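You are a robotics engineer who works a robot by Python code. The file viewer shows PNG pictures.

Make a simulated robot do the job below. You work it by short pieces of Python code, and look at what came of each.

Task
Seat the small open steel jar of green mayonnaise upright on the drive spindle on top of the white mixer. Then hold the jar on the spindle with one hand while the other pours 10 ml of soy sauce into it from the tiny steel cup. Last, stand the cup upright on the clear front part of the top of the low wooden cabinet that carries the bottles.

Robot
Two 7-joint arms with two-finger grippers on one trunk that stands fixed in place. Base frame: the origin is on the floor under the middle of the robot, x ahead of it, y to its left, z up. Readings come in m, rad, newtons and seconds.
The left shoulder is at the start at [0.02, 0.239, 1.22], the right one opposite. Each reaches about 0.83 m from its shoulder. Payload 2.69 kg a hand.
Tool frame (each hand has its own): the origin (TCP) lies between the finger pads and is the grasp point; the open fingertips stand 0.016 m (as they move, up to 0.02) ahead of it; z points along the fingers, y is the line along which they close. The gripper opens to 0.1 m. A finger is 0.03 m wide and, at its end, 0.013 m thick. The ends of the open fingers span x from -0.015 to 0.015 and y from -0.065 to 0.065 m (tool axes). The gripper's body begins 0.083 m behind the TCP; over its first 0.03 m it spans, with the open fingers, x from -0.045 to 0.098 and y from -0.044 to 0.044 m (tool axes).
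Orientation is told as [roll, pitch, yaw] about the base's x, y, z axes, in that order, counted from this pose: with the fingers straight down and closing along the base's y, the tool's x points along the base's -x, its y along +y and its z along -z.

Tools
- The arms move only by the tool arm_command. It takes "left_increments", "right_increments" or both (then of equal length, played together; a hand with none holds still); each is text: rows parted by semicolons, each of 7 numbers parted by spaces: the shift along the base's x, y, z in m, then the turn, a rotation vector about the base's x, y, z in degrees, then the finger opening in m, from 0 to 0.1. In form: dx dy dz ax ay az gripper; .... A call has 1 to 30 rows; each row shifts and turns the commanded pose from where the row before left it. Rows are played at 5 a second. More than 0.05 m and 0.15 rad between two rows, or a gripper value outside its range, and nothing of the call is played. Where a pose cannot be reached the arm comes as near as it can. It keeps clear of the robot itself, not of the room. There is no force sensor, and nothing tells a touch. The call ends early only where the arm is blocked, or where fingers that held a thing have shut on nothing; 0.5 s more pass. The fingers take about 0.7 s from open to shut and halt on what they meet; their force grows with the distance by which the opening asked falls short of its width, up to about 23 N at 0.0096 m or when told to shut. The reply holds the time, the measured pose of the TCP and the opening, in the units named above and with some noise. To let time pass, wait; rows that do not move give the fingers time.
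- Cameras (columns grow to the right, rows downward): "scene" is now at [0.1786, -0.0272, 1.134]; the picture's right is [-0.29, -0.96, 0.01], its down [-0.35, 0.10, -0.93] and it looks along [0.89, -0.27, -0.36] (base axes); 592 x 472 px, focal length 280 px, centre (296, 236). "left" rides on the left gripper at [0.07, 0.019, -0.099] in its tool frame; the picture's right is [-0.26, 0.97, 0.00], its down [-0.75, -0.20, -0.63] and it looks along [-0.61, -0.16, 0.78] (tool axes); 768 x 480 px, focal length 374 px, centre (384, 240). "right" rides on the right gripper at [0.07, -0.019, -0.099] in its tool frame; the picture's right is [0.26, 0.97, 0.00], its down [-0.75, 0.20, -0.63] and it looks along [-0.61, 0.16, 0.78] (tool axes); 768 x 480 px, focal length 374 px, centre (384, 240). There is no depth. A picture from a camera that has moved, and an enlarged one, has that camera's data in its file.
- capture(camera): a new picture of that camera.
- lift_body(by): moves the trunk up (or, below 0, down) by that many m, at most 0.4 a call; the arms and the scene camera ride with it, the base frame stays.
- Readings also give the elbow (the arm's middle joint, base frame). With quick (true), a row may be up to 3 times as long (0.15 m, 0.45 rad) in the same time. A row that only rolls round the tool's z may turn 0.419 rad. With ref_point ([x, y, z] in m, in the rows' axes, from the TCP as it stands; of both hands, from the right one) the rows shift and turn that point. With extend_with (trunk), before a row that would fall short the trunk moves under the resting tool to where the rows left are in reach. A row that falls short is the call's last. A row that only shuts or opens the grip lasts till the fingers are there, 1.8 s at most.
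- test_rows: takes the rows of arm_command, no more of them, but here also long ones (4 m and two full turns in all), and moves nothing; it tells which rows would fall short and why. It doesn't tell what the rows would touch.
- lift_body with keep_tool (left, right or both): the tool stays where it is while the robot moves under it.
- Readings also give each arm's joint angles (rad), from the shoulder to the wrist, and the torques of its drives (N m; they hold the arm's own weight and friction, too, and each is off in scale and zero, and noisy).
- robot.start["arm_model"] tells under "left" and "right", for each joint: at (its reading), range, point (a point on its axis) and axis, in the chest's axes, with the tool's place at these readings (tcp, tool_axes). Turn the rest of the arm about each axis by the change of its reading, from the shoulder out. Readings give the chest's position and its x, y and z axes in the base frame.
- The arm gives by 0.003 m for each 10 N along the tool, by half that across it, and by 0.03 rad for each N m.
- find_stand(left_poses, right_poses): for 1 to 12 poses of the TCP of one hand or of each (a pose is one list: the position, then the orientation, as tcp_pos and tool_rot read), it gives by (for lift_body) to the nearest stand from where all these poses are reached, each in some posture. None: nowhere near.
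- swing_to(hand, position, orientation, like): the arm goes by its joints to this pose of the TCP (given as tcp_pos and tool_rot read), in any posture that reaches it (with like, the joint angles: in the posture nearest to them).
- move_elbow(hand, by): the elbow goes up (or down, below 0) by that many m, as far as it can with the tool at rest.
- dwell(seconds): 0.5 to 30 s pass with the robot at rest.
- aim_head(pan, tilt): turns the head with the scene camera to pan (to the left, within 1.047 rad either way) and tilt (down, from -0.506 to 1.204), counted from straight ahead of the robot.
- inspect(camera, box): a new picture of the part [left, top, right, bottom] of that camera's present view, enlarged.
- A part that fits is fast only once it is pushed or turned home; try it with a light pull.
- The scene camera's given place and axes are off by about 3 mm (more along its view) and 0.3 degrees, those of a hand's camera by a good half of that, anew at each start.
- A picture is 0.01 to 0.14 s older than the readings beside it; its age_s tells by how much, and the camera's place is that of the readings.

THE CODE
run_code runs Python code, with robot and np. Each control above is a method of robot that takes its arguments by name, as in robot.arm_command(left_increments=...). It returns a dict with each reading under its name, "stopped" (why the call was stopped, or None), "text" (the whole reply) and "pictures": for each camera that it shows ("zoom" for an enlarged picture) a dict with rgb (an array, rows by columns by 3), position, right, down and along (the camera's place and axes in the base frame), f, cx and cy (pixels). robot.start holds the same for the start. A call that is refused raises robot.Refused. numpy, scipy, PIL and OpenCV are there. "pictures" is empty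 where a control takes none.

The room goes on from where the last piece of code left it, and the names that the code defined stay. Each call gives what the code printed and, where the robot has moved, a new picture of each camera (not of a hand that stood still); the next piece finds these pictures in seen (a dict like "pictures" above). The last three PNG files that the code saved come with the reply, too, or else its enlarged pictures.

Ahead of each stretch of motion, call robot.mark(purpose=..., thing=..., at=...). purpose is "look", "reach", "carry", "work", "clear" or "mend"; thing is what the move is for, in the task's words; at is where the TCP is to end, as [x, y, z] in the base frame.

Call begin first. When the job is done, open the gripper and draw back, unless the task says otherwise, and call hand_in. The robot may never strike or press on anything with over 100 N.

Request:
begin()

```text
The code runs in /workdir/runs/start0.
time_s: 0.0
left_tcp_pos: [0.4245, 0.0745, 1.3108]
left_tool_rot: [0.0, 0.0, 0.001]
left_opening: 0.1
left_joint angles: [2.883, -0.075, 0.436, 1.4, -0.051, -1.461, 0.445]
left_joint torques: [9.19, 4.4, 0.19, -6.42, 0.04, 0.03, -0.08]
left_elbow: [0.1291, 0.2005, 1.5252]
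right_tcp_pos: [0.5014, -0.3418, 1.2857]
right_tool_rot: [0.002, 0.001, 0.0]
right_opening: 0.1002
right_joint angles: [2.704, 0.147, -0.129, 1.206, -0.073, -1.466, -0.175]
right_joint torques: [12.4, -2.36, 1.73, -6.98, 0.03, 0.21, -0.02]
right_elbow: [0.184, -0.2911, 1.4937]
trunk travel left (down, up): [-0.446, 0.244]
chest position: [0.0204, 0.0001, 1.22]
chest axes: [[0.9999, -0.0002, -0.0173], [0.0002, 1.0, 0.0], [0.0173, 0.0, 0.9999]]
head pan, tilt: [-0.295, 0.353]
at 0 s; pictures: scene, right, left
```

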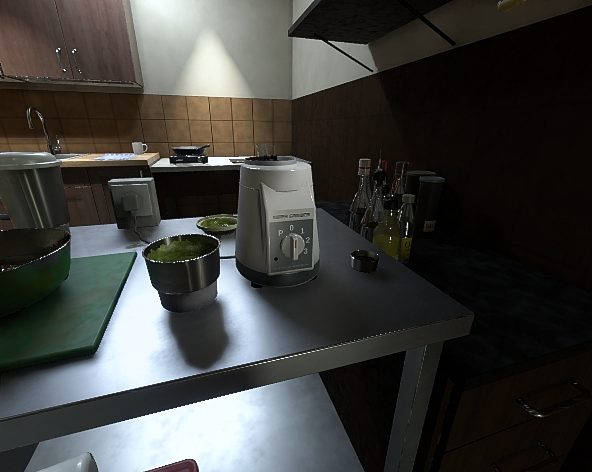

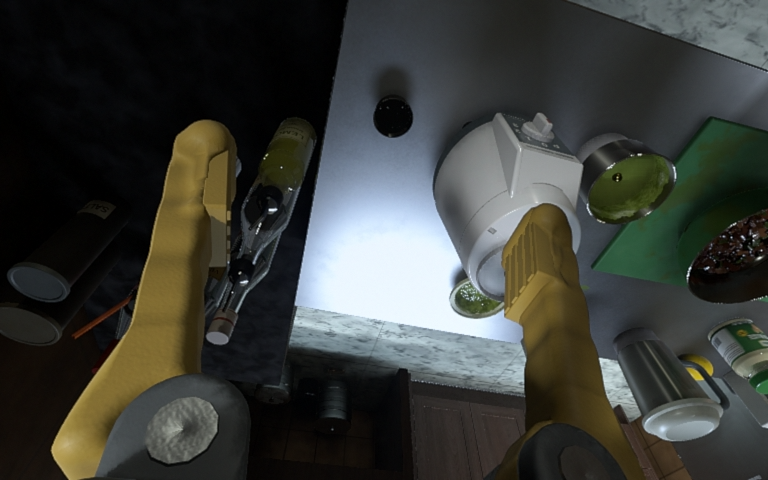

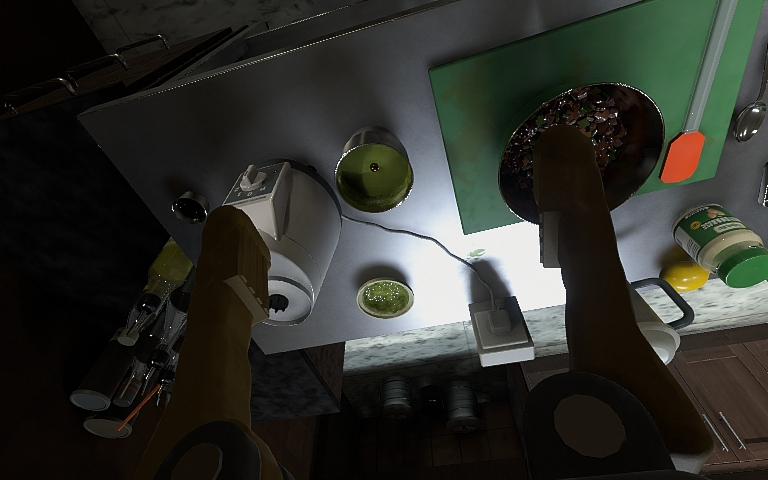

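```python
import json
print(robot.start.keys())
print(robot.start["arm_model"])
P0=robot.start["pictures"]
for k,v in P0.items():
    print(k,{a:b for a,b in v.items() if a!='rgb'})
z1=robot.inspect(camera="scene",box=[130,205,240,325])
z2=robot.inspect(camera="scene",box=[225,135,325,215])
z3=robot.inspect(camera="scene",box=[330,225,410,289])
print({a:b for a,b in z1['pictures']['zoom'].items() if a!='rgb'}, z1['pictures']['zoom']['rgb'].shape)
```

```text
dict_keys(['stopped', 'text', 'time_s', 'left_tcp_pos', 'left_tool_rot', 'left_opening', 'left_joint angles', 'left_joint torques', 'left_elbow', 'right_tcp_pos', 'right_tool_rot', 'right_opening', 'right_joint angles', 'right_joint torques', 'right_elbow', 'trunk travel left (down, up)', 'chest position', 'chest axes', 'head pan, tilt', 'pictures', 'arm_model'])
{'left': {'at': [2.88293, -0.0754, 0.43598, 1.39993, -0.05114, -1.46171, 0.44488], 'range': [[-1.15192, 2.96706], [-0.40143, 2.56563], [-2.56563, 2.56563], [0.03491, 2.51327], [-2.86234, 2.86234], [-2.00713, 2.00713], [-3.00197, 3.00197]], 'point': [[-0.0011, 0.1698, 0.0004], [-0.0011, 0.2389, 0.0004], [0.022, 0.2316, 0.0941], [0.1016, 0.2021, 0.3052], [0.1899, 0.1613, 0.3272], [0.3721, 0.0747, 0.3111], [0.374, 0.0748, 0.2561]], 'axis': [[0.0, -1.0, 0.0], [-0.971, 0.0, 0.2391], [-0.2384, 0.0753, -0.9682], [0.4264, 0.9039, -0.0347], [-0.9004, 0.4278, 0.0794], [-0.4303, -0.9026, -0.0163], [-0.0338, -0.002, 0.9994]], 'slides': [False, False, False, False, False, False, False], 'tcp': [0.3791, 0.0751, 0.1062], 'tool_axes': [[-0.9994, 0.0002, -0.0338], [0.0002, 1.0, 0.002], [0.0338, 0.002, -0.9994]]}, 'right': {'at': [2.70334, 0.14661, -0.12933, 1.20567, -0.07261, -1.46608, -0.17383], 'range': [[-1.15192, 2.96706], [-0.40143, 2.56563], [-2.56563, 2.56563], [0.03491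, 2.51327], [-2.86234, 2.86234], [-2.00713, 2.00713], [-3.00197, 3.00197]], 'point': [[-0.0011, -0.1697, 0.0004], [-0.0011, -0.2388, 0.0004], [0.038, -0.2529, 0.0878], [0.1558, -0.2896, 0.279], [0.2511, -0.3086, 0.3016], [0.4499, -0.3433, 0.287], [0.4517, -0.3432, 0.232]], 'axis': [[0.0, -1.0, 0.0], [0.9127, 0.0, -0.4086], [0.4042, -0.1461, 0.9029], [0.1769, 0.981, 0.0795], [0.9826, -0.1714, -0.0722], [-0.1723, -0.985, -0.0072], [0.0333, 0.0015, -0.9994]], 'slides': [False, False, False, False, False, False, False], 'tcp': [0.4567, -0.343, 0.0821], 'tool_axes': [[-0.9994, -0.0005, -0.0333], [-0.0006, 1.0, 0.0015], [0.0333, 0.0015, -0.9994]]}}
scene {'position': array([ 0.1786, -0.0272,  1.134 ]), 'right': array([-0.2913, -0.9566,  0.005 ]), 'down': array([-0.3461,  0.1005, -0.9328]), 'along': array([ 0.8918, -0.2735, -0.3604]), 'f': 280.3, 'cx': 296.0, 'cy': 236.0, 'age_s': 0.035}
right {'position': array([ 0.4319, -0.3621,  1.3824]), 'right': array([-0.2574,  0.9663,  0.0031]), 'down': array([0.7518, 0.1983, 0.6289]), 'along': array([ 0.6071,  0.1642, -0.7775]), 'f': 373.9, 'cx': 384.0, 'cy': 240.0, 'age_s': 0.041}
left {'position': array([0.3546, 0.0927, 1.41  ]), 'right': array([0.2596, 0.9658, 0.0029]), 'down': array([ 0.751 , -0.2038,  0.6281]), 'along': array([ 0.6071, -0.1609, -0.7781]), 'f': 373.9, 'cx': 384.0, 'cy': 240.0, 'age_s': 0.017}
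{'position': array([ 0.1786, -0.0272,  1.134 ]), 'right': array([-0.2913, -0.9566,  0.005 ]), 'down': array([-0.3461,  0.1005, -0.9328]), 'along': array([ 0.8918, -0.2735, -0.3604]), 'f': 1102.7, 'cx': 732.6, 'cy': 121.9, 'age_s': 0.035} (472, 592, 3)
at 0 s; pictures: 002_zoom.png, 003_zoom.png, 004_zoom.png
```

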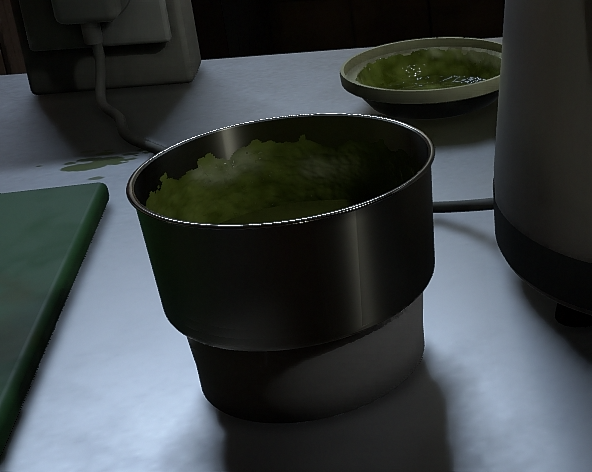

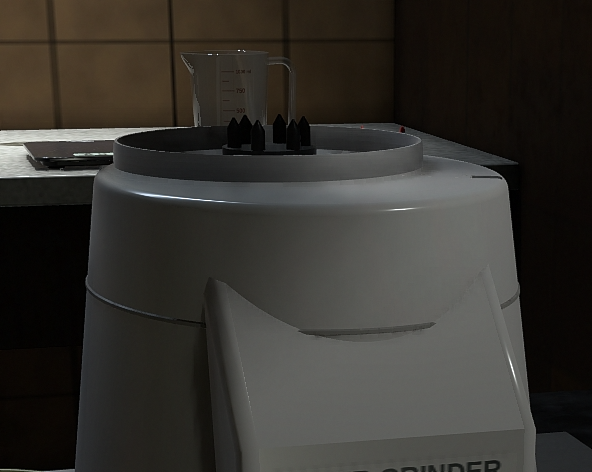

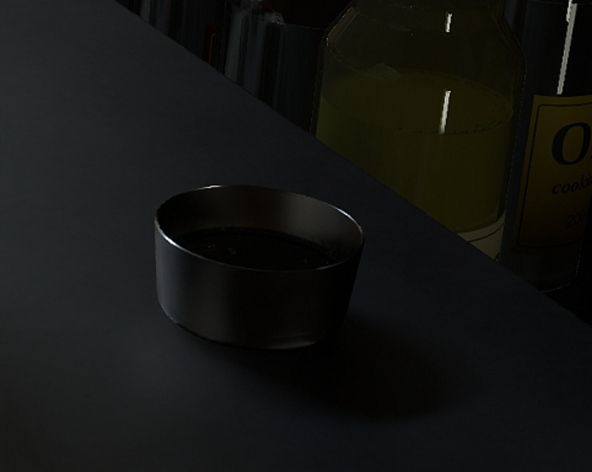

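```python
from PIL import Image, ImageDraw
import cv2
def save(img,name,g=0.6,scale=1):
    a=(255*(np.clip(img.astype(float)/255,0,1)**g)).astype(np.uint8)
    im=Image.fromarray(a)
    if scale!=1: im=im.resize((int(im.width*scale),int(im.height*scale)),Image.LANCZOS)
    im.save(name)
def Z(cam,box,name=None,g=0.6):
    z=robot.inspect(camera=cam,box=box)['pictures']['zoom']
    if name: save(z['rgb'],name,g)
    return z
zl1=Z('left',[310,115,440,225],'a.png')
zl2=Z('left',[220,250,340,335],'b.png')
zr1=Z('right',[560,120,700,235],'c.png')
```

```text
at 0 s; pictures: a.png, b.png, c.png
```

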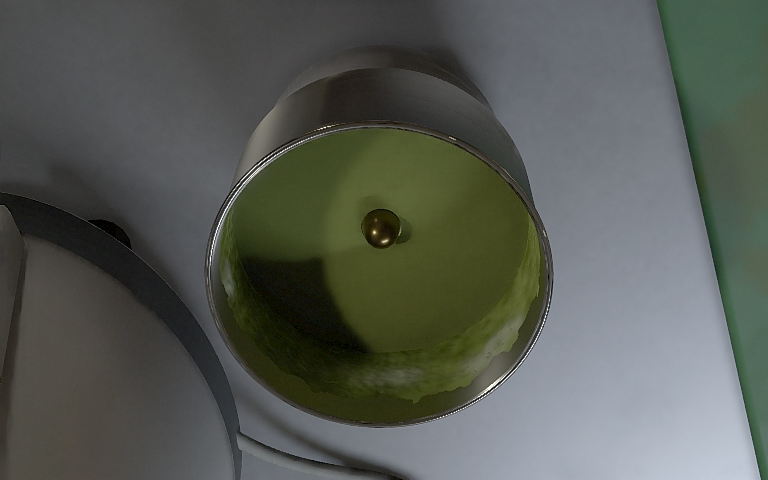

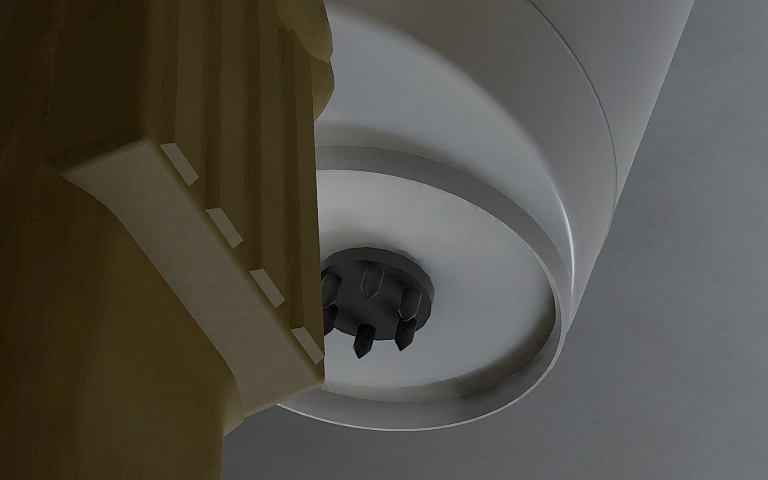

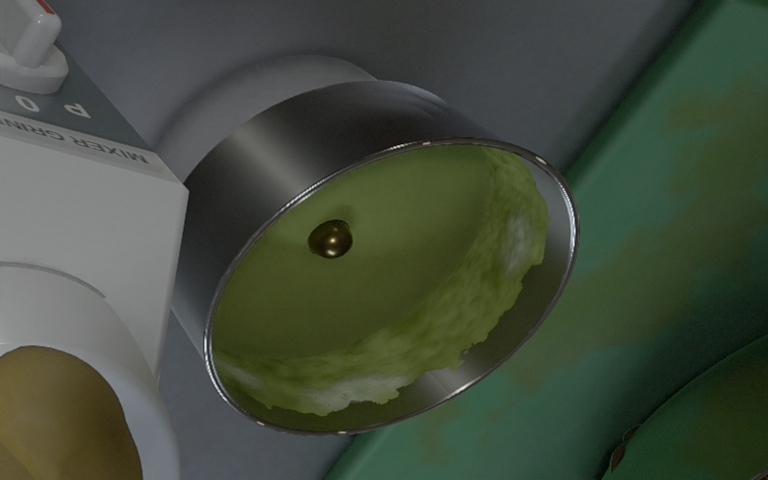

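```python
from scipy.optimize import least_squares
def ray(c,u,v):
    d=c['along']+c['right']*(u-c['cx'])/c['f']+c['down']*(v-c['cy'])/c['f']
    return np.array(c['position']),d/np.linalg.norm(d)
def proj(c,p):
    q=np.atleast_2d(p)-c['position']
    z=q@c['along']
    return np.stack([c['cx']+c['f']*(q@c['right'])/z,c['cy']+c['f']*(q@c['down'])/z],1)
def onz(c,u,v,z):
    o,d=ray(c,u,v); return o+d*(z-o[2])/d[2]
def tri(*obs):
    A=np.zeros((3,3));b=np.zeros(3)
    for c,u,v in obs:
        o,d=ray(c,u,v);M=np.eye(3)-np.outer(d,d);A+=M;b+=M@o
    p=np.linalg.solve(A,b)
    return p,[np.round(proj(c,p)[0]-[u,v],1) for c,u,v in obs]
TH=np.linspace(0,2*np.pi,721)
def circ(x,y,z,r,th=TH): return np.stack([x+r*np.cos(th),y+r*np.sin(th),z+0*th],1)
def cres(c,pts,par):
    pp=proj(c,circ(*par)); out=[]
    for p in pts:
        a=pp[:-1];b=pp[1:];ab=b-a
        t=np.clip(((p-a)*ab).sum(1)/(ab*ab).sum(1),0,1)
        d=np.linalg.norm(a+ab*t[:,None]-p,axis=1); out.append(d.min()/c['f']*np.linalg.norm(np.array(par[:3])-c['position'])*1000)
    return out
def fitc(obs,x0):
    r=least_squares(lambda p:np.concatenate([cres(c,np.array(pts,float),p) for c,pts in obs]),x0,x_scale=0.01,diff_step=1e-5)
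    return r.x,np.round(r.fun,1)
zs1=z1['pictures']['zoom'];zs2=z2['pictures']['zoom'];zs3=z3['pictures']['zoom']
jar=fitc([(zs1,[(126,190),(435,152),(250,227),(310,113),(180,222),(380,199),(200,134),(400,121)]),
 (zl1,[(205,275),(553,275),(380,121),(380,427),(260,159),(500,164),(260,383),(500,388)]),
 (zr1,[(203,345),(580,230),(450,138),(315,435),(300,195),(500,362)])],[0.55,0.02,0.97,0.05])
print(jar)
print('nut',tri((zl1,381,230),(zr1,331,241)))
mix=fitc([(zs2,[(113,141),(423,140),(270,154),(170,128),(370,128),(180,152),(360,152)]),
 (zl2,[(320,169),(400,180),(500,222),(561,320),(500,408),(400,430),(300,414)])],[0.6,-0.12,1.1,0.045])
print(mix)
zr2=Z('right',[350,80,440,150],'a.png')
zl3=Z('left',[150,175,240,240],'b.png')
zs4=Z('scene',[310,130,592,472],'c.png',0.45)
```

```text
(array([0.59703152, 0.01678589, 0.96601755, 0.05410816]), array([7.1, 5. , 0.5, 1.3, 0.5, 2.4, 2.8, 0.7, 1.6, 2.4, 1. , 0.1, 0.9,
       1.8, 1. , 0.6, 2. , 1.9, 1. , 1.6, 1.8, 3.3]))
nut (array([0.5968796 , 0.01463649, 0.93076329]), [array([-0.2, -0.5]), array([-0.2,  0.5])])
(array([0.27665701, 0.07436449, 1.21311902, 0.29729981]), array([ 6.4,  6.9,  1.5,  5.1,  3.6,  2.5,  5.3, 13.1, 12.9,  9.4,  0.1,
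        9.3, 12.2, 11.6]))
at 0 s; pictures: a.png, b.png, c.png
```

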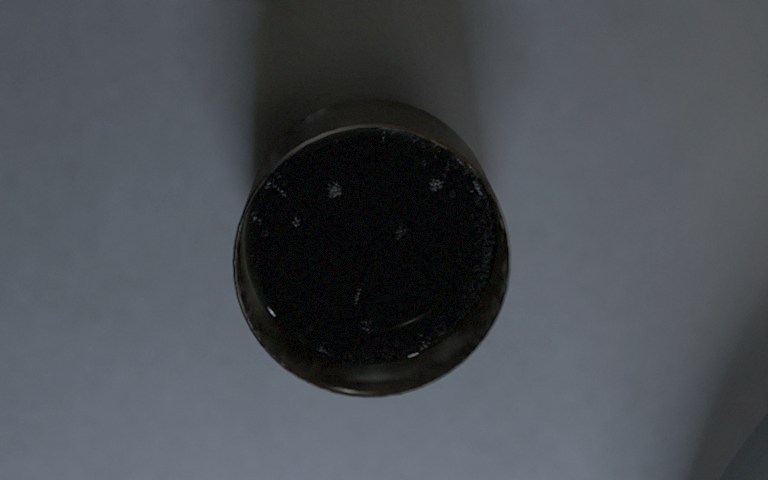

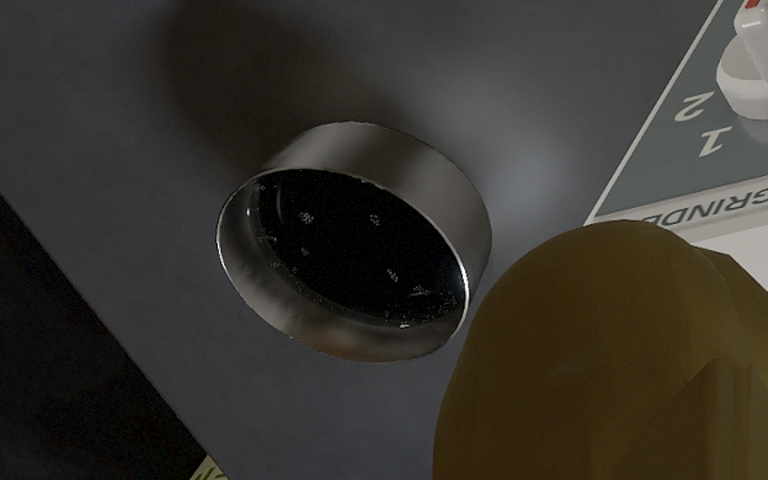

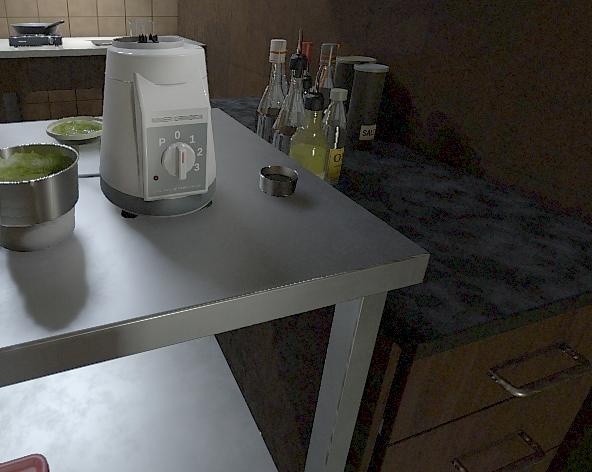

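```python
def cres(c,pts,par):
    x,y,z,r=par
    # homography plane->image, conic Sampson distance
    R=np.array([c['right'],c['down'],c['along']]);K=np.array([[c['f'],0,c['cx']],[0,c['f'],c['cy']],[0,0,1]])
    pp=proj(c,circ(*par)); out=[]
    cont=pp.astype(np.float32).reshape(-1,1,2)
    a=pp[:-1];b=pp[1:];ab=b-a
    for p in pts:
        t=np.clip(((p-a)*ab).sum(1)/(ab*ab).sum(1),0,1)
        d=np.linalg.norm(a+ab*t[:,None]-p,axis=1).min()
        q=onz(c,p[0],p[1],z); s=1 if np.hypot(q[0]-x,q[1]-y)>r else -1
        out.append(s*d/c['f']*((np.array(par[:3])-c['position'])@c['along'])*1000)
    return out
def fitc(obs,x0,fix=None):
    fix=fix or {}
    idx=[i for i in range(4) if i not in fix]
    def full(q):
        p=np.array(x0,float);p[idx]=q
        for k,v in fix.items(): p[k]=v
        return p
    r=least_squares(lambda q:np.concatenate([cres(c,np.array(pts,float),full(q)) for c,pts in obs]),np.array(x0,float)[idx],x_scale=0.01)
    return np.round(full(r.x),4),np.round(r.fun,1)
JS=(zs1,[(126,190),(435,152),(250,227),(310,113),(180,222),(380,199),(200,134),(400,121)])
JL=(zl1,[(205,275),(553,275),(380,121),(380,427),(260,159),(500,164),(260,383),(500,388)])
JR=(zr1,[(203,345),(580,230),(450,138),(315,435),(300,195),(500,362)])
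for o in ([JS,JL,JR],[JL,JR],[JS,JL],[JS,JR]):
    print(fitc(o,[0.597,0.015,0.97,0.05]))
print('spindle',tri((zs2,268,148),(zl2,376,298)))
MS=(zs2,[(113,141),(423,140),(270,154),(170,128),(370,128),(180,152),(360,152)])
ML=(zl2,[(320,169),(400,180),(500,222),(561,320),(500,408),(400,430),(300,414)])
p=tri((zs2,268,148),(zl2,376,298))[0]
print(fitc([MS,ML],[*p,0.045]))
CS=(zs3,[(154,220),(364,238),(230,185),(290,271),(200,257),(320,203),(345,261),(180,194)])
CL=(zl3,[(216,238),(469,295),(310,168),(385,363),(280,325),(400,198)])
CR=(zr2,[(233,262),(511,262),(370,126),(370,398),(273,358),(470,358)])
p=tri((zs3,260,228),(zl3,343,265),(zr2,372,262));print(p)
for o in ([CS,CL,CR],[CL,CR],[CS,CL],[CS,CR]):
    print(fitc(o,[*p[0],0.025]))
```

```text
(array([0.5969, 0.0168, 0.9663, 0.0541]), array([ 6.5, -4.6, -0.2,  1. ,  0.7, -2. ,  2.4, -0.8,  1.6, -2.4, -1. ,
        0.1,  0.9, -1.8,  0.9, -0.6,  2. , -1.9,  0.9, -1.3,  1.7, -2.9]))
(array([0.5969, 0.0148, 0.9656, 0.0539]), array([-0. , -0.1, -0.5,  0.2,  0.1,  0. , -0.1,  0.7,  0.1,  0.6,  0.1,
       -0.5, -0.1, -0.8]))
(array([0.5948, 0.018 , 0.9688, 0.0539]), array([ 4.6, -2.8,  1.3, -0.4,  1.6, -0. ,  0.5, -1.7,  2. , -3. , -1.9,
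        0.7,  0.5, -2.9,  1.7, -0.4]))
(array([0.5985, 0.0188, 0.965 , 0.0545]), array([ 4.4, -3. , -1.2,  1.5, -0.9, -2.3,  2.5,  0.2,  1.8, -2. ,  1.9,
       -2.4,  2.5, -3.8]))
spindle (array([ 0.67590897, -0.13326389,  1.08157792]), [array([ 4.9, -2.7]), array([ 6.6, -3. ])])
(array([ 0.6772, -0.1349,  1.0838,  0.0445]), array([ 3.8, -0.3,  0.2, -0.1, -0.6,  0.5,  0.4,  0.4, -1. , -1.3, -2.3,
       -0.9,  0.1,  0.9]))
(array([ 0.60656355, -0.30066921,  0.90452207]), [array([10.9,  0.6]), array([ 5.6, -2.8]), array([4.5, 9.5])])
(array([ 0.6072, -0.3006,  0.9048,  0.0262]), array([ 3.5, -2.6,  0.3, -0.1,  1.2, -1.5, -0.9,  1.3,  1.8, -1.1, -0.8,
        0.5,  0.2, -1.6,  1. , -0.5,  1.9, -1.5, -0.6, -1.3]))
(array([ 0.6062, -0.3017,  0.9055,  0.0261]), array([ 0. ,  0.8, -0.9,  0.7, -0.7, -0.7,  0.2,  0.3,  0.9, -0.5, -0.4,
       -0.1]))
(array([ 0.6078, -0.2998,  0.9052,  0.0263]), array([ 2.6, -1.7, -0.3,  0.4,  1.3, -1.7, -0.2,  0.3,  2.5, -2. , -0.4,
       -0. ,  0.2, -1.7]))
(array([ 0.6076, -0.3   ,  0.904 ,  0.0263]), array([ 2.7, -1.7,  0.9, -0.8,  0.2, -0.7, -1.3,  1.4,  1.5, -1. ,  2.1,
       -1.7, -0.4, -1.8]))
at 0 s; pictures: none, as the robot has not moved
```

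```python
from scipy.spatial.transform import Rotation as Rot
save(zs1['rgb'],'a.png',0.45,2)
save(zs3['rgb'],'b.png',0.45,2)
save(zs2['rgb'],'c.png',0.6,2)
```

```text
at 0 s; pictures: a.png, b.png, c.png
```

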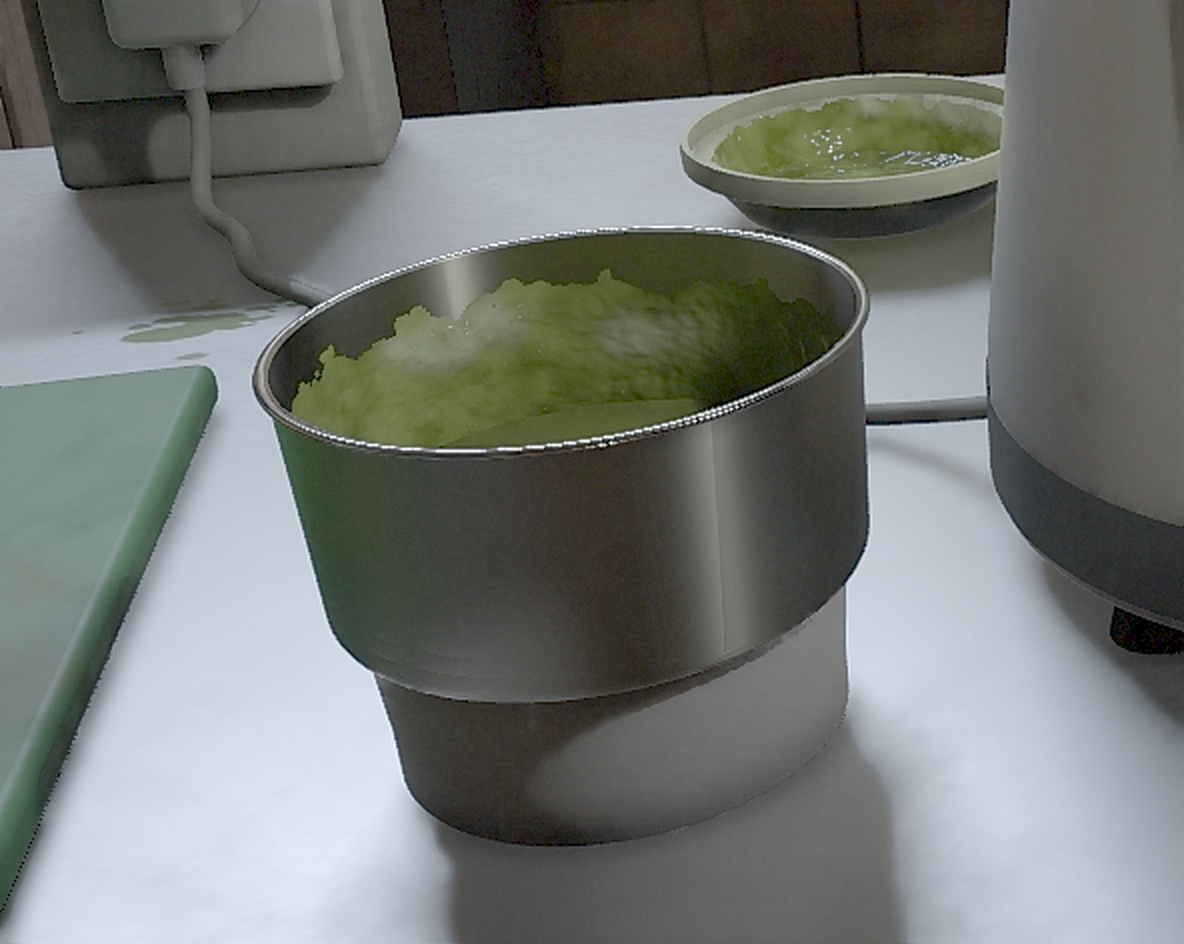

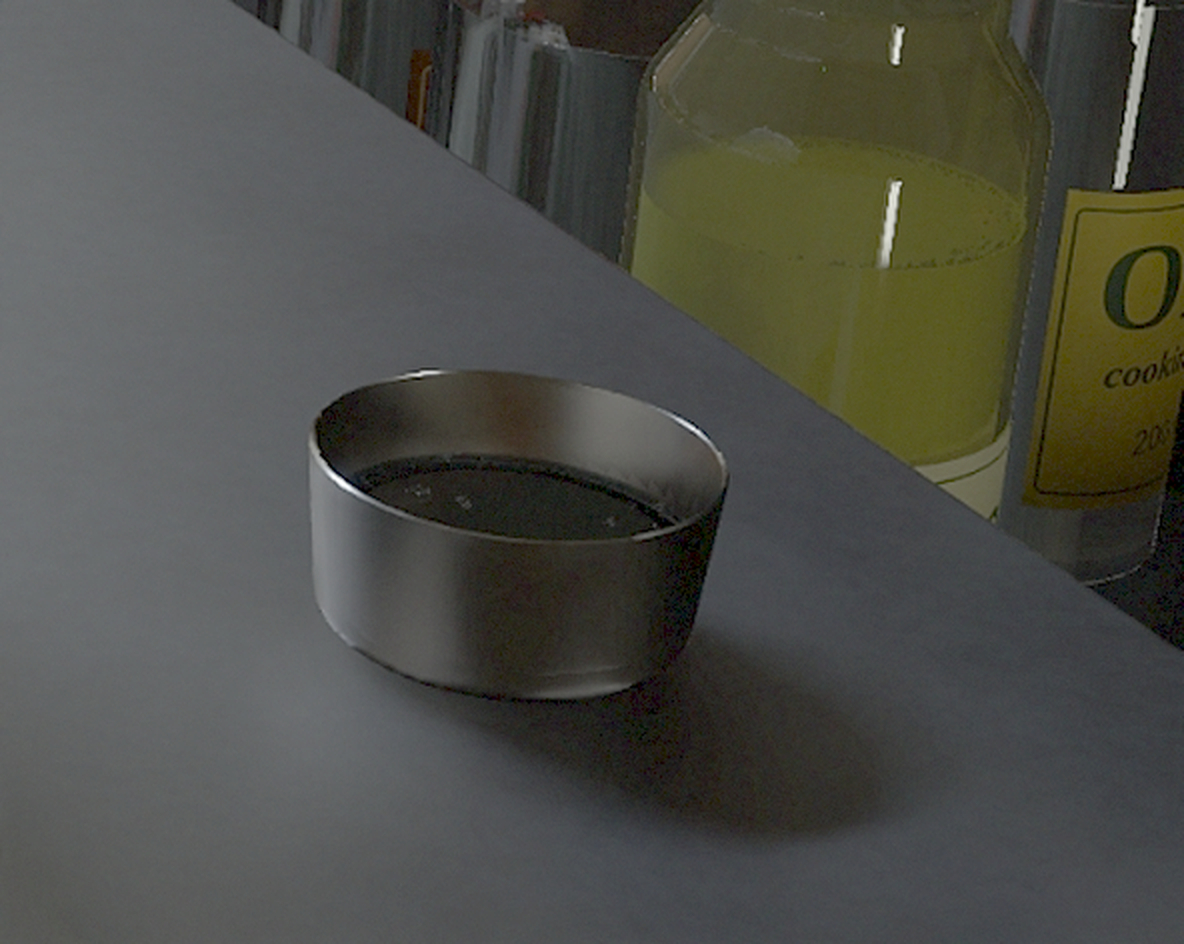

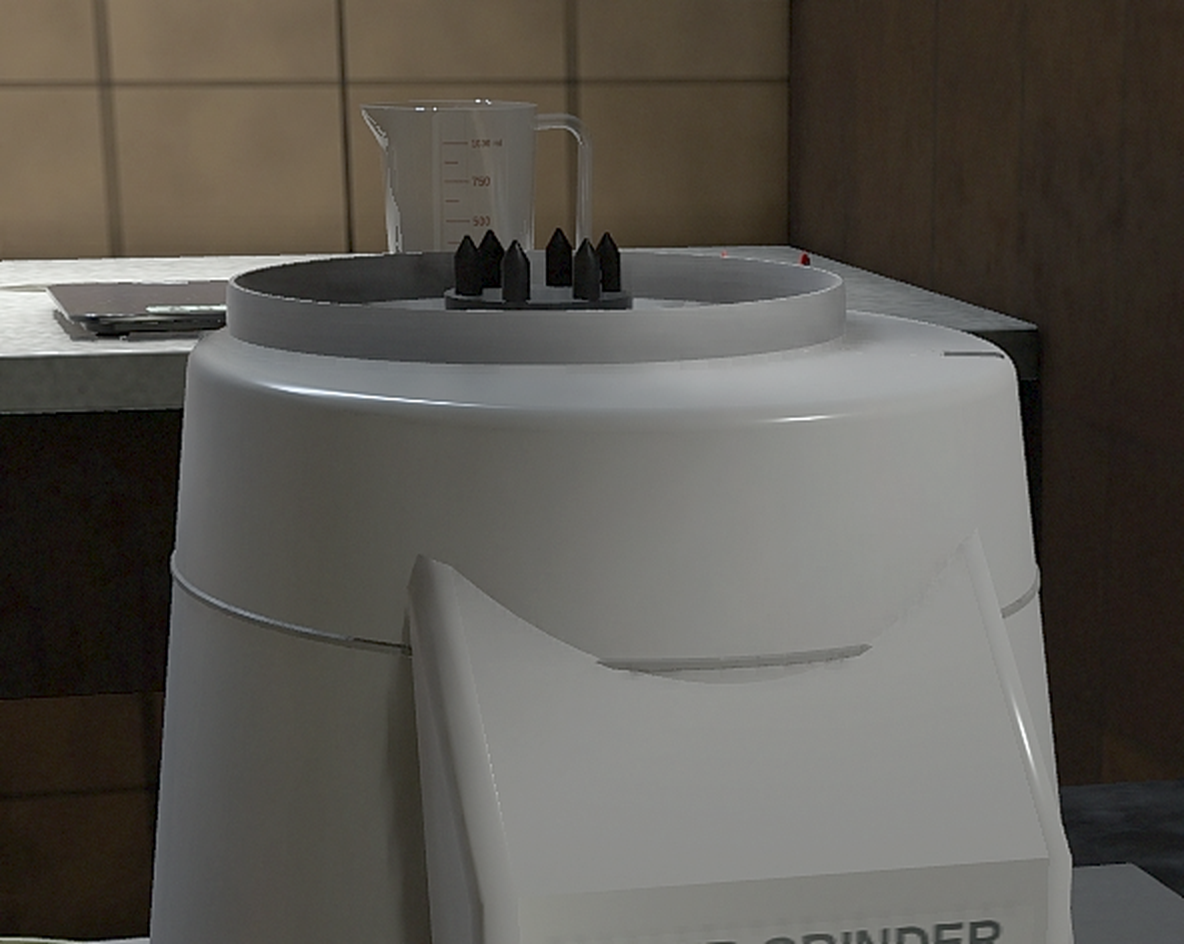

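```python
def adj(c,e):
    c=dict(c);R=Rot.from_rotvec(e[3:]).as_matrix()
    c['position']=np.array(c['position'])+e[:3]
    for k in('right','down','along'): c[k]=R@c[k]
    return c
h=lambda L:[(a/2,b/2) for a,b in L]
names=['jx','jy','jz','jr','jz2','jr2','tz','jr3','mx','my','mz','mr','mz2','cx','cy','cz','cr','cr2','lz','lr']
x0=[.597,.015,.966,.054,.915,.051,.88,.042,.677,-.135,1.084,.0445,1.076,.606,-.3017,.9055,.026,.024,.895,.025]
def model(v):
    d=dict(zip(names,v));g=lambda *k:[d[i] for i in k]
    return [
 ('s',zs1,h([(252,380),(871,300),(500,458),(650,226),(360,447),(760,401),(400,268),(800,242)]),g('jx','jy','jz','jr')),
 ('l',*JL,g('jx','jy','jz','jr')),('r',*JR,g('jx','jy','jz','jr')),
 ('s',zs1,h([(345,650),(420,692),(530,703),(650,688),(760,648),(850,580)]),g('jx','jy','jz2','jr2')),
 ('l',zl1,[(380,68),(310,84),(450,82)],g('jx','jy','jz2','jr2')),
 ('r',zr1,[(380,80),(300,94),(230,135)],g('jx','jy','jz2','jr2')),
 ('s',zs1,h([(415,800),(480,836),(560,846),(660,833),(760,795),(835,735)]),g('jx','jy','tz','jr3')),
 ('r',zr1,[(310,55),(250,65),(190,105)],g('jx','jy','tz','jr3')),
 ('l',zl1,[(380,44),(320,60)],g('jx','jy','tz','jr3')),
 ('s',zs2,h([(228,283),(846,281),(540,310),(400,253),(700,253),(360,306),(720,305)]),g('mx','my','mz','mr')),
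 ('l',*ML,g('mx','my','mz','mr')),
 ('s',zs2,h([(540,364),(360,359),(720,358)]),g('mx','my','mz2','mr')),
 ('s',zs3,h([(308,437),(729,474),(450,369),(580,542),(400,514),(640,401),(690,524),(360,387)]),g('cx','cy','cz','cr')),
 ('l',*CL,g('cx','cy','cz','cr')),('r',*CR,g('cx','cy','cz','cr')),
 ('s',zs3,h([(340,637),(430,683),(540,700),(620,692),(670,667)]),g('cx','cy','tz','cr2')),
 ('l',zl3,[(345,121),(420,142),(480,198)],g('cx','cy','tz','cr2')),
 ('r',zr2,[(370,98),(300,119),(440,119)],g('cx','cy','tz','cr2')),
 ('s',zs3,h([(380,463),(470,456),(580,474),(660,505)]),g('cx','cy','lz','lr')),
 ('l',zl3,[(255,215),(290,283),(380,326)],g('cx','cy','lz','lr')),
 ('r',zr2,[(370,366),(280,328),(460,330),(246,240)],g('cx','cy','lz','lr')),
 ]
def F(v):
    e={k:v[len(names)+6*i:len(names)+6*i+6] for i,k in enumerate('slr')}
    out=[np.array(cres(adj(c,e[k]),np.array(p,float),par))/0.3 for k,c,p,par in model(v)]
    for k,s in zip('slr',(1,.55,.55)):
        out.append(e[k][:3]/(0.003*s));out.append(e[k][3:]/(0.0052*s))
    return np.concatenate(out)
r=least_squares(F,np.r_[x0,np.zeros(18)],x_scale=0.01,max_nfev=15)
G=dict(zip(names,np.round(r.x,4)));print(G);E0={k:r.x[len(names)+6*i:len(names)+6*i+6] for i,k in enumerate('slr')};print(E0)
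print(np.round(r.fun,1))
print(np.round(np.sqrt(np.diag(np.linalg.inv(r.jac.T@r.jac)))[:len(names)]*1000,1))
save(P0['right']['rgb'],'a.png',0.4,1.5);save(P0['left']['rgb'],'b.png',0.4,1.5);save(P0['scene']['rgb'],'c.png',0.4,2)
```

```text
{'jx': np.float64(0.5942), 'jy': np.float64(0.0153), 'jz': np.float64(0.9691), 'jr': np.float64(0.0535), 'jz2': np.float64(0.9189), 'jr2': np.float64(0.0484), 'tz': np.float64(0.8847), 'jr3': np.float64(0.0423), 'mx': np.float64(0.6757), 'my': np.float64(-0.1374), 'mz': np.float64(1.0832), 'mr': np.float64(0.0448), 'mz2': np.float64(1.0762), 'cx': np.float64(0.6051), 'cy': np.float64(-0.3), 'cz': np.float64(0.9074), 'cr': np.float64(0.0262), 'cr2': np.float64(0.0237), 'lz': np.float64(0.8956), 'lr': np.float64(0.0243)}
{'s': array([ 0.00543497, -0.0009951 , -0.00070974, -0.00249655,  0.00071499,
       -0.00977485]), 'l': array([-0.00065727,  0.00026253, -0.00061369, -0.00056646,  0.00038703,
       -0.00057115]), 'r': array([-9.86885466e-04,  3.84883813e-05,  8.28390617e-04,  2.41693449e-03,
       -2.15677039e-03,  4.12199416e-03])}
[ 0.2  0.   1.   0.6 -1.8  0.3  1.2  0.5 -0.6 -0.9 -0.8 -1.   0.7  0.5
 -1.6  0.9  2.2  0.9 -0.4  0.3  0.  -2.   0.1 -0.2  0.3  1.   0.1 -0.5
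 -0.7 -0.3  1.5  0.9 -0.4 -1.6 -0.3 -0.5  0.4  0.6  0.4  0.8 -0.5  1.8
 -1.3 -0.3 -0.4  1.7  0.7 -0.7 -0.5 -0.   0.1 -0.1  0.2 -1.8  0.2 -0.4
 -0.6 -0.4 -0.2 -0.4  0.2  0.2  0.9  0.7  0.8 -0.8 -0.3 -0.1  0.6 -0.1
  1.6 -0.2 -0.4 -1.1 -3.8 -1.4  0.7  0.1  0.3  0.1 -0.   0.6 -0.3  0.3
  0.6  0.8  0.   0.3 -2.5 -2.9  0.8  1.8  0.8  1.4 -0.1 -1.1 -0.2 -3.
  0.2  0.3  1.4  0.4  1.8 -0.7  1.8 -0.3 -0.2 -0.5  0.1 -1.9 -0.4  0.2
 -0.4 -0.2  0.1 -0.2 -0.6  0.   0.5  0.8 -0.8  1.4]
[1.8 1.4 2.4 0.3 2.6 0.3 2.8 0.3 2.1 1.3 2.  0.3 2.  1.9 1.6 2.8 0.2 0.3
 2.8 0.2]
at 0 s; pictures: a.png, b.png, c.png
```

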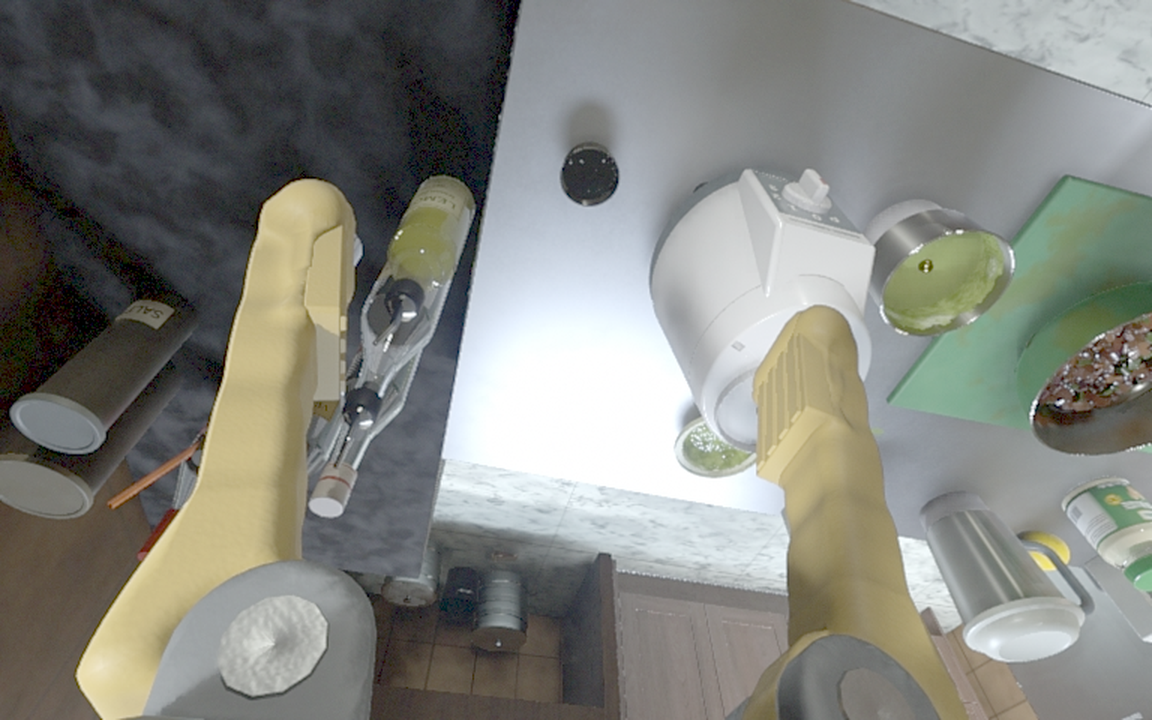

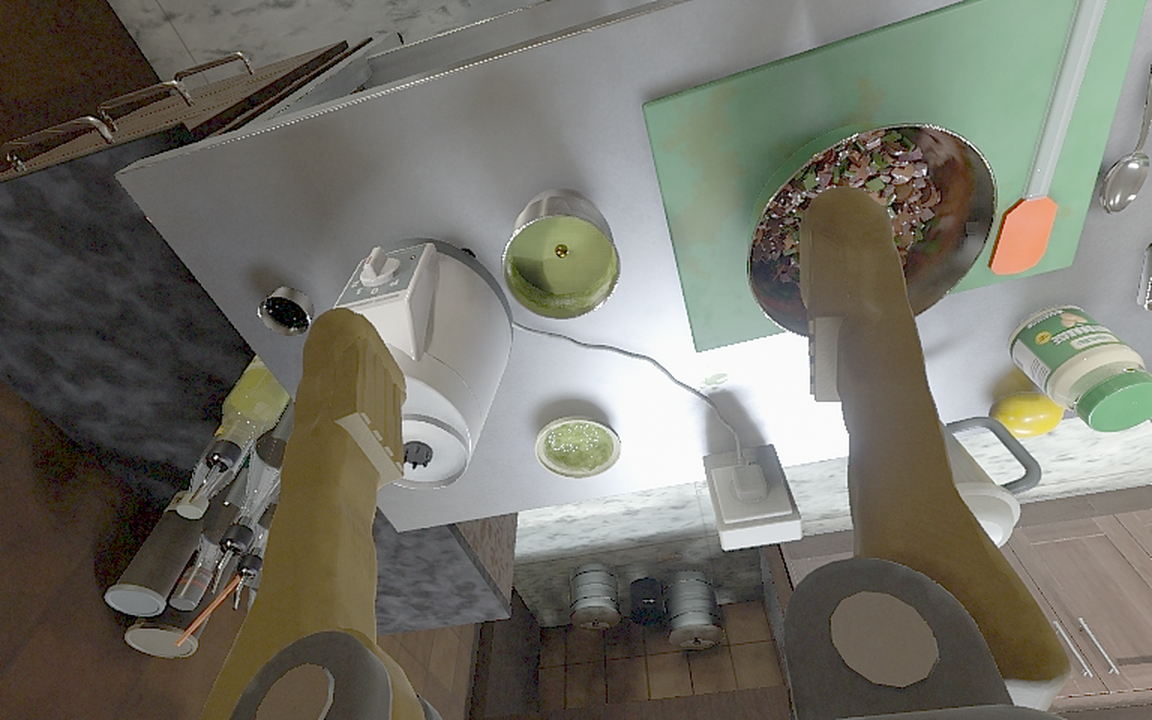

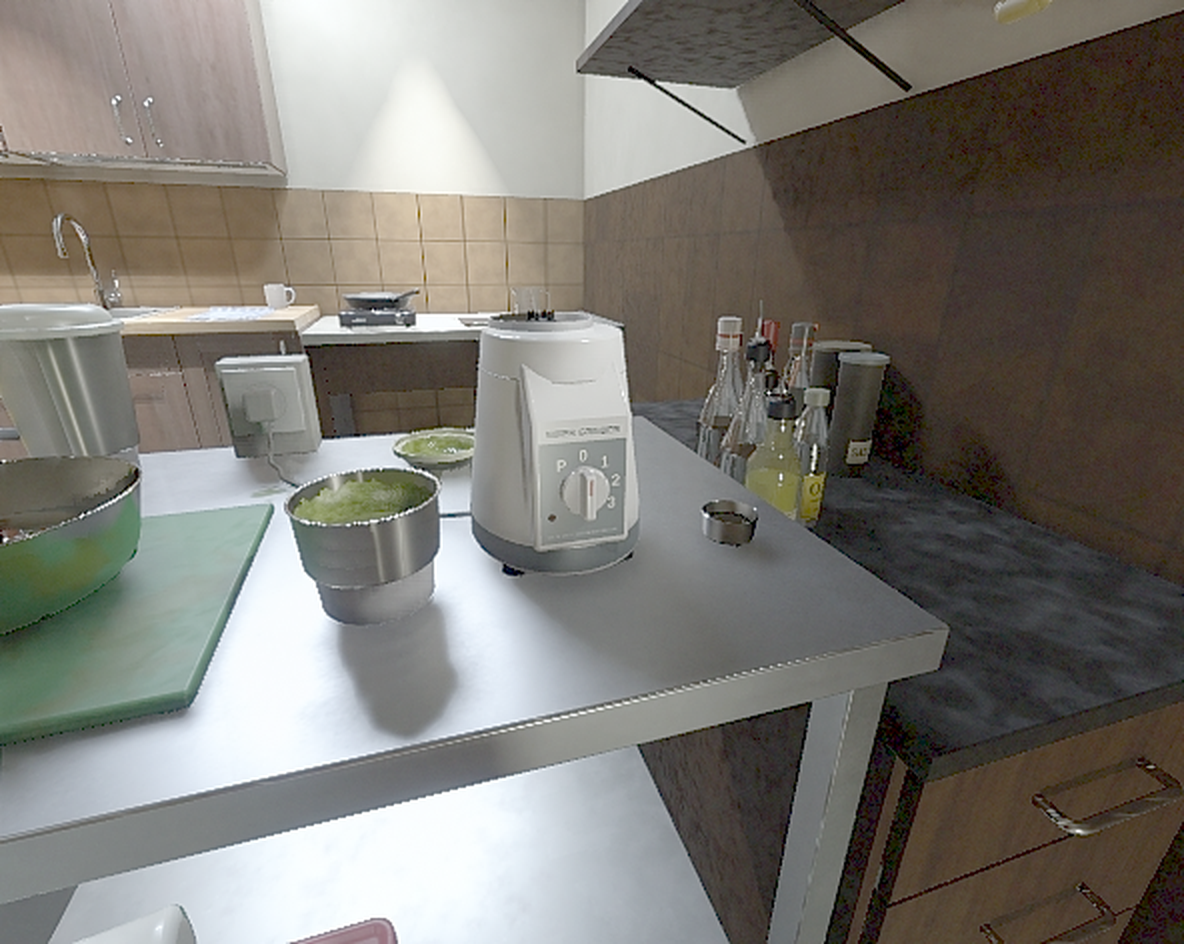

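```python
S0=adj(P0['scene'],E0['s']);L0=adj(P0['left'],E0['l']);R0=adj(P0['right'],E0['r'])
print('cab corner',tri((S0,932/2,757/2),(L0,183/1.5,123/1.5)))
print('table corner',tri((S0,948/2,627/2),(L0,116/1.5,175/1.5)))
print('lemon top',tri((S0,781/2,400/2),(R0,403/1.5,298/1.5),(L0,222/1.5,453/1.5)))
print('oil top',tri((S0,817/2,391/2),(L0,190/1.5,508/1.5)))
print('salt top',tri((S0,864/2,357/2),(R0,57/1.5,423/1.5),(L0,134/1.5,600/1.5)))
print('board',onz(L0,643/1.5,104/1.5,0.895),onz(L0,695/1.5,351/1.5,0.895))
print('knob',tri((S0,590/2,492/2),(R0,815/1.5,183/1.5),(L0,373/1.5,260/1.5)))
AM=robot.start['arm_model']
def fk_chest(side,q):
    m=AM[side];R=np.eye(3);t=np.zeros(3);pts=[]
    for i in range(7):
        p=np.array(m['point'][i]);a=np.array(m['axis'][i]);a=a/np.linalg.norm(a)
        pts.append(R@p+t)
        Ri=Rot.from_rotvec(a*(q[i]-m['at'][i])).as_matrix()
        t=R@(p-Ri@p)+t;R=R@Ri
    return R@np.array(m['tcp'])+t,R@np.array(m['tool_axes']).T,np.array(pts)
st=robot.capture(camera='scene');print(st['text'])
for s in('left','right'):
    p,R,pts=fk_chest(s,robot.start[s+'_joint angles'])
    C=np.array(robot.start['chest axes']).T
    print(C@p+robot.start['chest position'],robot.start[s+'_tcp_pos'],np.linalg.norm(pts[3]-pts[1]),np.linalg.norm(pts[5]-pts[3]),np.linalg.norm(p-pts[5]))
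zz=Z('right',[440,205,540,305],'a.png',1.0)
zz2=Z('left',[0,40,200,170],'b.png',0.4)
zz3=Z('scene',[420,300,560,412],'c.png',0.4)
```

```text
cab corner (array([ 0.41748534, -0.37571573,  0.76857961]), [array([-4.3,  1.2]), array([-4.8, -0. ])])
table corner (array([ 0.43177657, -0.38186038,  0.88093878]), [array([-0.2,  0.1]), array([-0.3, -0. ])])
lemon top (array([ 0.72332685, -0.43145249,  0.97489132]), [array([0.8, 1.7]), array([2.8, 0.8]), array([-1.7,  2.5])])
oil top (array([ 0.80884415, -0.54738737,  0.96312054]), [array([-0.2,  0.1]), array([-0.4,  0.1])])
salt top (array([ 0.96985197, -0.76761931,  0.97376817]), [array([-0.2,  0. ]), array([-0.2, -0.2]), array([-0.2,  0. ])])
board [0.4964478  0.11554088 0.895     ] [0.77823461 0.12330592 0.895     ]
knob (array([ 0.541247  , -0.14152424,  0.97128029]), [array([0.6, 1.1]), array([1.2, 0.5]), array([-0.3,  0.9])])
taken
[0.401427   0.07511161 1.31970208] [0.4245, 0.0745, 1.3108] 0.32373533943520477 0.2990582221512639 0.20501992586069895
[ 0.47830575 -0.34302954  1.29436529] [0.5014, -0.3418, 1.2857] 0.3237533177020137 0.29906939076389616 0.205013023972414
at 0 s; pictures: a.png, b.png, c.png
```

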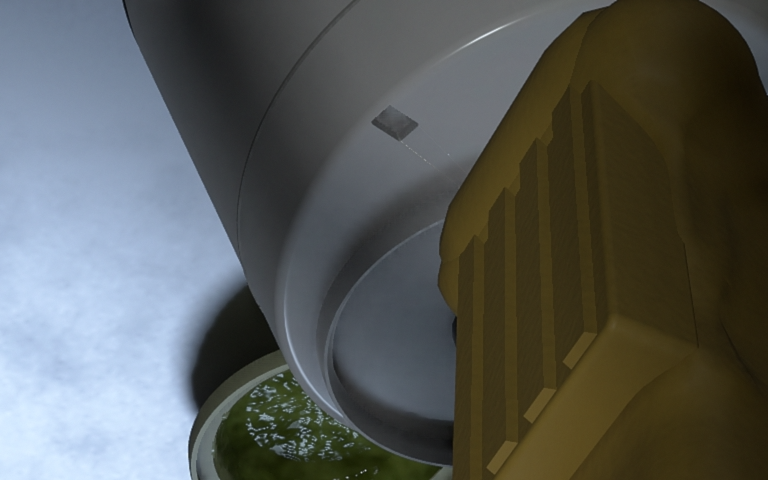

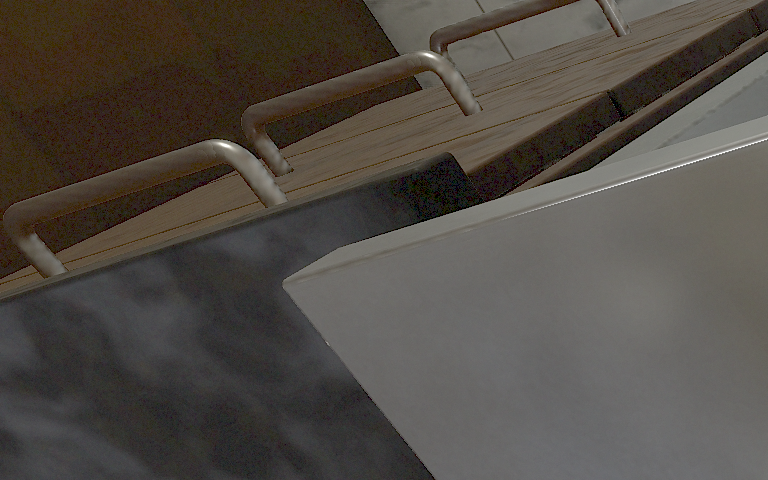

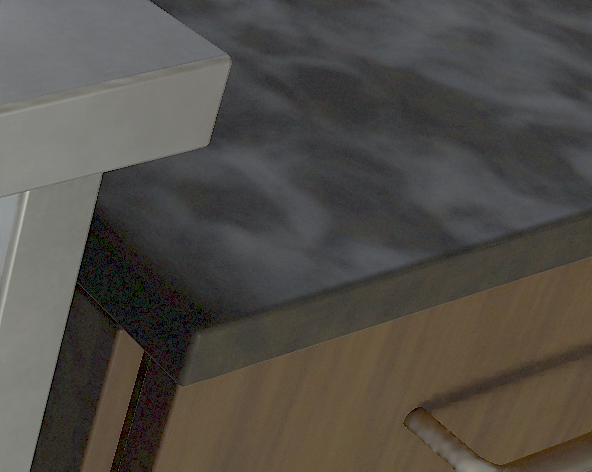

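```python
a=adj(zz3,E0['s']);b=adj(zz2,E0['l'])
print(tri((a,197,331),(b,441,161)),tri((a,183,386),(b,451,152)),tri((a,231,58),(b,284,284)),tri((a,210,145),(b,338,248)))
CH=Rot.from_rotvec([0,0.0338,0]).as_matrix();CP=np.array([0.0415,0,1.218])
def fk(side,q,dz=0):
    p,R,pts=fk_chest(side,q);o=CP+[0,0,dz]
    return CH@p+o,CH@R,pts@CH.T+o
RD=np.array([[-1,0,0],[0,1,0],[0,0,-1.]])
def Rh(az,al,roll=0):
    # fingers tilted al deg from straight down toward azimuth az
    return (Rot.from_euler('z',az,degrees=True)*Rot.from_euler('y',-al,degrees=True)*Rot.from_euler('z',roll,degrees=True)).as_matrix()@RD
def rpy(R): return Rot.from_matrix(R@RD.T).as_euler('xyz')
def Rof(r): return Rot.from_euler('xyz',r).as_matrix()@RD
def ik(side,p,R,q0,dz=0):
    lo,hi=np.array(AM[side]['range']).T
    def f(q):
        pp,RR,_=fk(side,q,dz)
        return np.r_[(pp-p)*100,Rot.from_matrix(RR@R.T).as_rotvec()*20,(q-q0)*0.03]
    r=least_squares(f,np.clip(q0,lo+.021,hi-.021),bounds=(lo+.02,hi-.02))
    return r.x,np.linalg.norm(r.fun[:6])
for s in('left','right'): print(fk(s,robot.start[s+'_joint angles'])[0])
np.set_printoptions(precision=4,suppress=True,linewidth=160)
for dz in(0,0.1):
  for al in (35,45,55):
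    q=np.array(robot.start['left_joint angles'])
    for nm,c,az in(('jar',[.595,.015,.958],-10),('mix',[.676,-.137,1.15],-10)):
        rr=np.array([-np.sin(np.radians(az)),np.cos(np.radians(az)),0])
        q,e=ik('left',np.array(c)+0.05*rr,Rh(az,al),q,dz);print(dz,al,nm,q.round(2),round(e,2),fk('left',q,dz)[2][3])
  q=np.array(robot.start['right_joint angles'])
  for nm,p,az,al in(('cup',[.605,-.3,.903],10,25),('pre',[.66,-.2,1.2],60,25),('pre2',[.673,-.148,1.2],75,45),('pour',[.673,-.148,1.19],75,75),('cab',[.52,-.55,.8],-20,25)):
    q,e=ik('right',np.array(p),Rh(az,al),q,dz);print(dz,nm,q.round(2),round(e,2),fk('right',q,dz)[2][3])
```

```text
(array([ 0.41948013, -0.38223772,  0.76488373]), [array([-13.1,   3.8]), array([-13.1,   0.1])]) (array([ 0.42214765, -0.39391131,  0.73148338]), [array([-0.4,  0.2]), array([-0.7,  0. ])]) (array([ 0.43204054, -0.38353866,  0.87997372]), [array([-0.7,  0.3]), array([-1., -0.])]) (array([ 0.43082861, -0.3838206 ,  0.8432878 ]), [array([-0.3,  0.2]), array([-0.6,  0. ])])
[0.42408613 0.07508745 1.31139746]
[ 0.5006162  -0.34303823  1.28479562]
0 35 jar [ 2.18 -0.37  0.08  1.56 -0.12  0.04  0.35] 0.0 [0.3056 0.1193 1.3605]
0 35 mix [ 1.94 -0.38  0.78  0.42 -0.92 -1.02  0.57] 0.0 [0.3214 0.0996 1.2988]
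0 45 jar [ 2.17 -0.38  0.1   1.67  0.16  0.33  0.08] 0.0 [0.3059 0.1162 1.3573]
0 45 mix [ 2.16 -0.38  0.48  0.84 -0.79 -0.62  0.82] 0.0 [0.3023 0.1062 1.3548]
0 55 jar [ 2.12 -0.38  0.11  1.73  0.2   0.61  0.04] 0.0 [0.3116 0.1159 1.3455]
0 55 mix [ 2.07 -0.2   0.85  1.05  1.42  0.69 -1.77] 0.0 [0.3252 0.1545 1.3473]
0 cup [ 2.03  0.27  0.09  1.46 -0.14 -0.14 -0.29] 0.0 [ 0.3348 -0.323   1.3237]
0 pre [ 2.18  0.21  0.42  0.72 -0.1  -1.27 -1.  ] 0.0 [ 0.3184 -0.294   1.3749]
0 pre2 [ 2.02  0.26  0.65  0.59  0.07 -1.29 -1.32] 0.0 [ 0.3372 -0.3036  1.3304]
0 pour [ 1.87  0.5   0.93  0.84  0.33 -1.08 -1.64] 0.0 [ 0.3274 -0.3737  1.2835]
0 cab [ 1.77  0.65 -0.04  1.23  0.77 -0.09 -1.07] 0.0 [ 0.2975 -0.4348  1.2353]
0.1 35 jar [ 1.89 -0.38  0.02  1.41  0.22  0.16 -0.  ] 0.0 [0.3344 0.1183 1.3804]
0.1 35 mix [ 1.86 -0.38  0.59  0.59 -0.89 -0.79  0.7 ] 0.0 [0.3295 0.1035 1.3724]
0.1 45 jar [ 1.87 -0.38  0.03  1.49  0.21  0.44 -0.  ] 0.0 [0.3357 0.1179 1.373 ]
0.1 45 mix [ 1.83 -0.21  0.92  0.89  1.47  0.75 -1.97] 0.0 [0.3454 0.1473 1.377 ]
0.1 55 jar [ 1.81 -0.38  0.03  1.53  0.21  0.71 -0.  ] 0.0 [0.3383 0.1179 1.3563]
0.1 55 mix [ 1.98 -0.33  0.56  1.05  1.31  0.51 -1.43] 0.0 [0.3268 0.1197 1.4111]
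0.1 cup [ 1.74  0.28  0.16  1.25 -0.17 -0.07 -0.31] 0.0 [ 0.3522 -0.3243  1.3364]
0.1 pre [ 2.09  0.29  0.49  0.93 -0.21 -1.02 -1.01] 0.0 [ 0.327  -0.3166  1.4474]
0.1 pre2 [ 1.9   0.34  0.76  0.76 -0.05 -1.08 -1.39] 0.0 [ 0.3428 -0.3279  1.3921]
0.1 pour [ 1.64  0.51  1.08  0.79  0.23 -1.05 -1.76] 0.0 [ 0.3346 -0.374   1.3191]
0.1 cab [ 1.35  0.62  0.18  0.84  0.66 -0.15 -0.93] 0.0 [ 0.2914 -0.4216  1.2267]
at 0 s; pictures: none, as the robot has not moved
```

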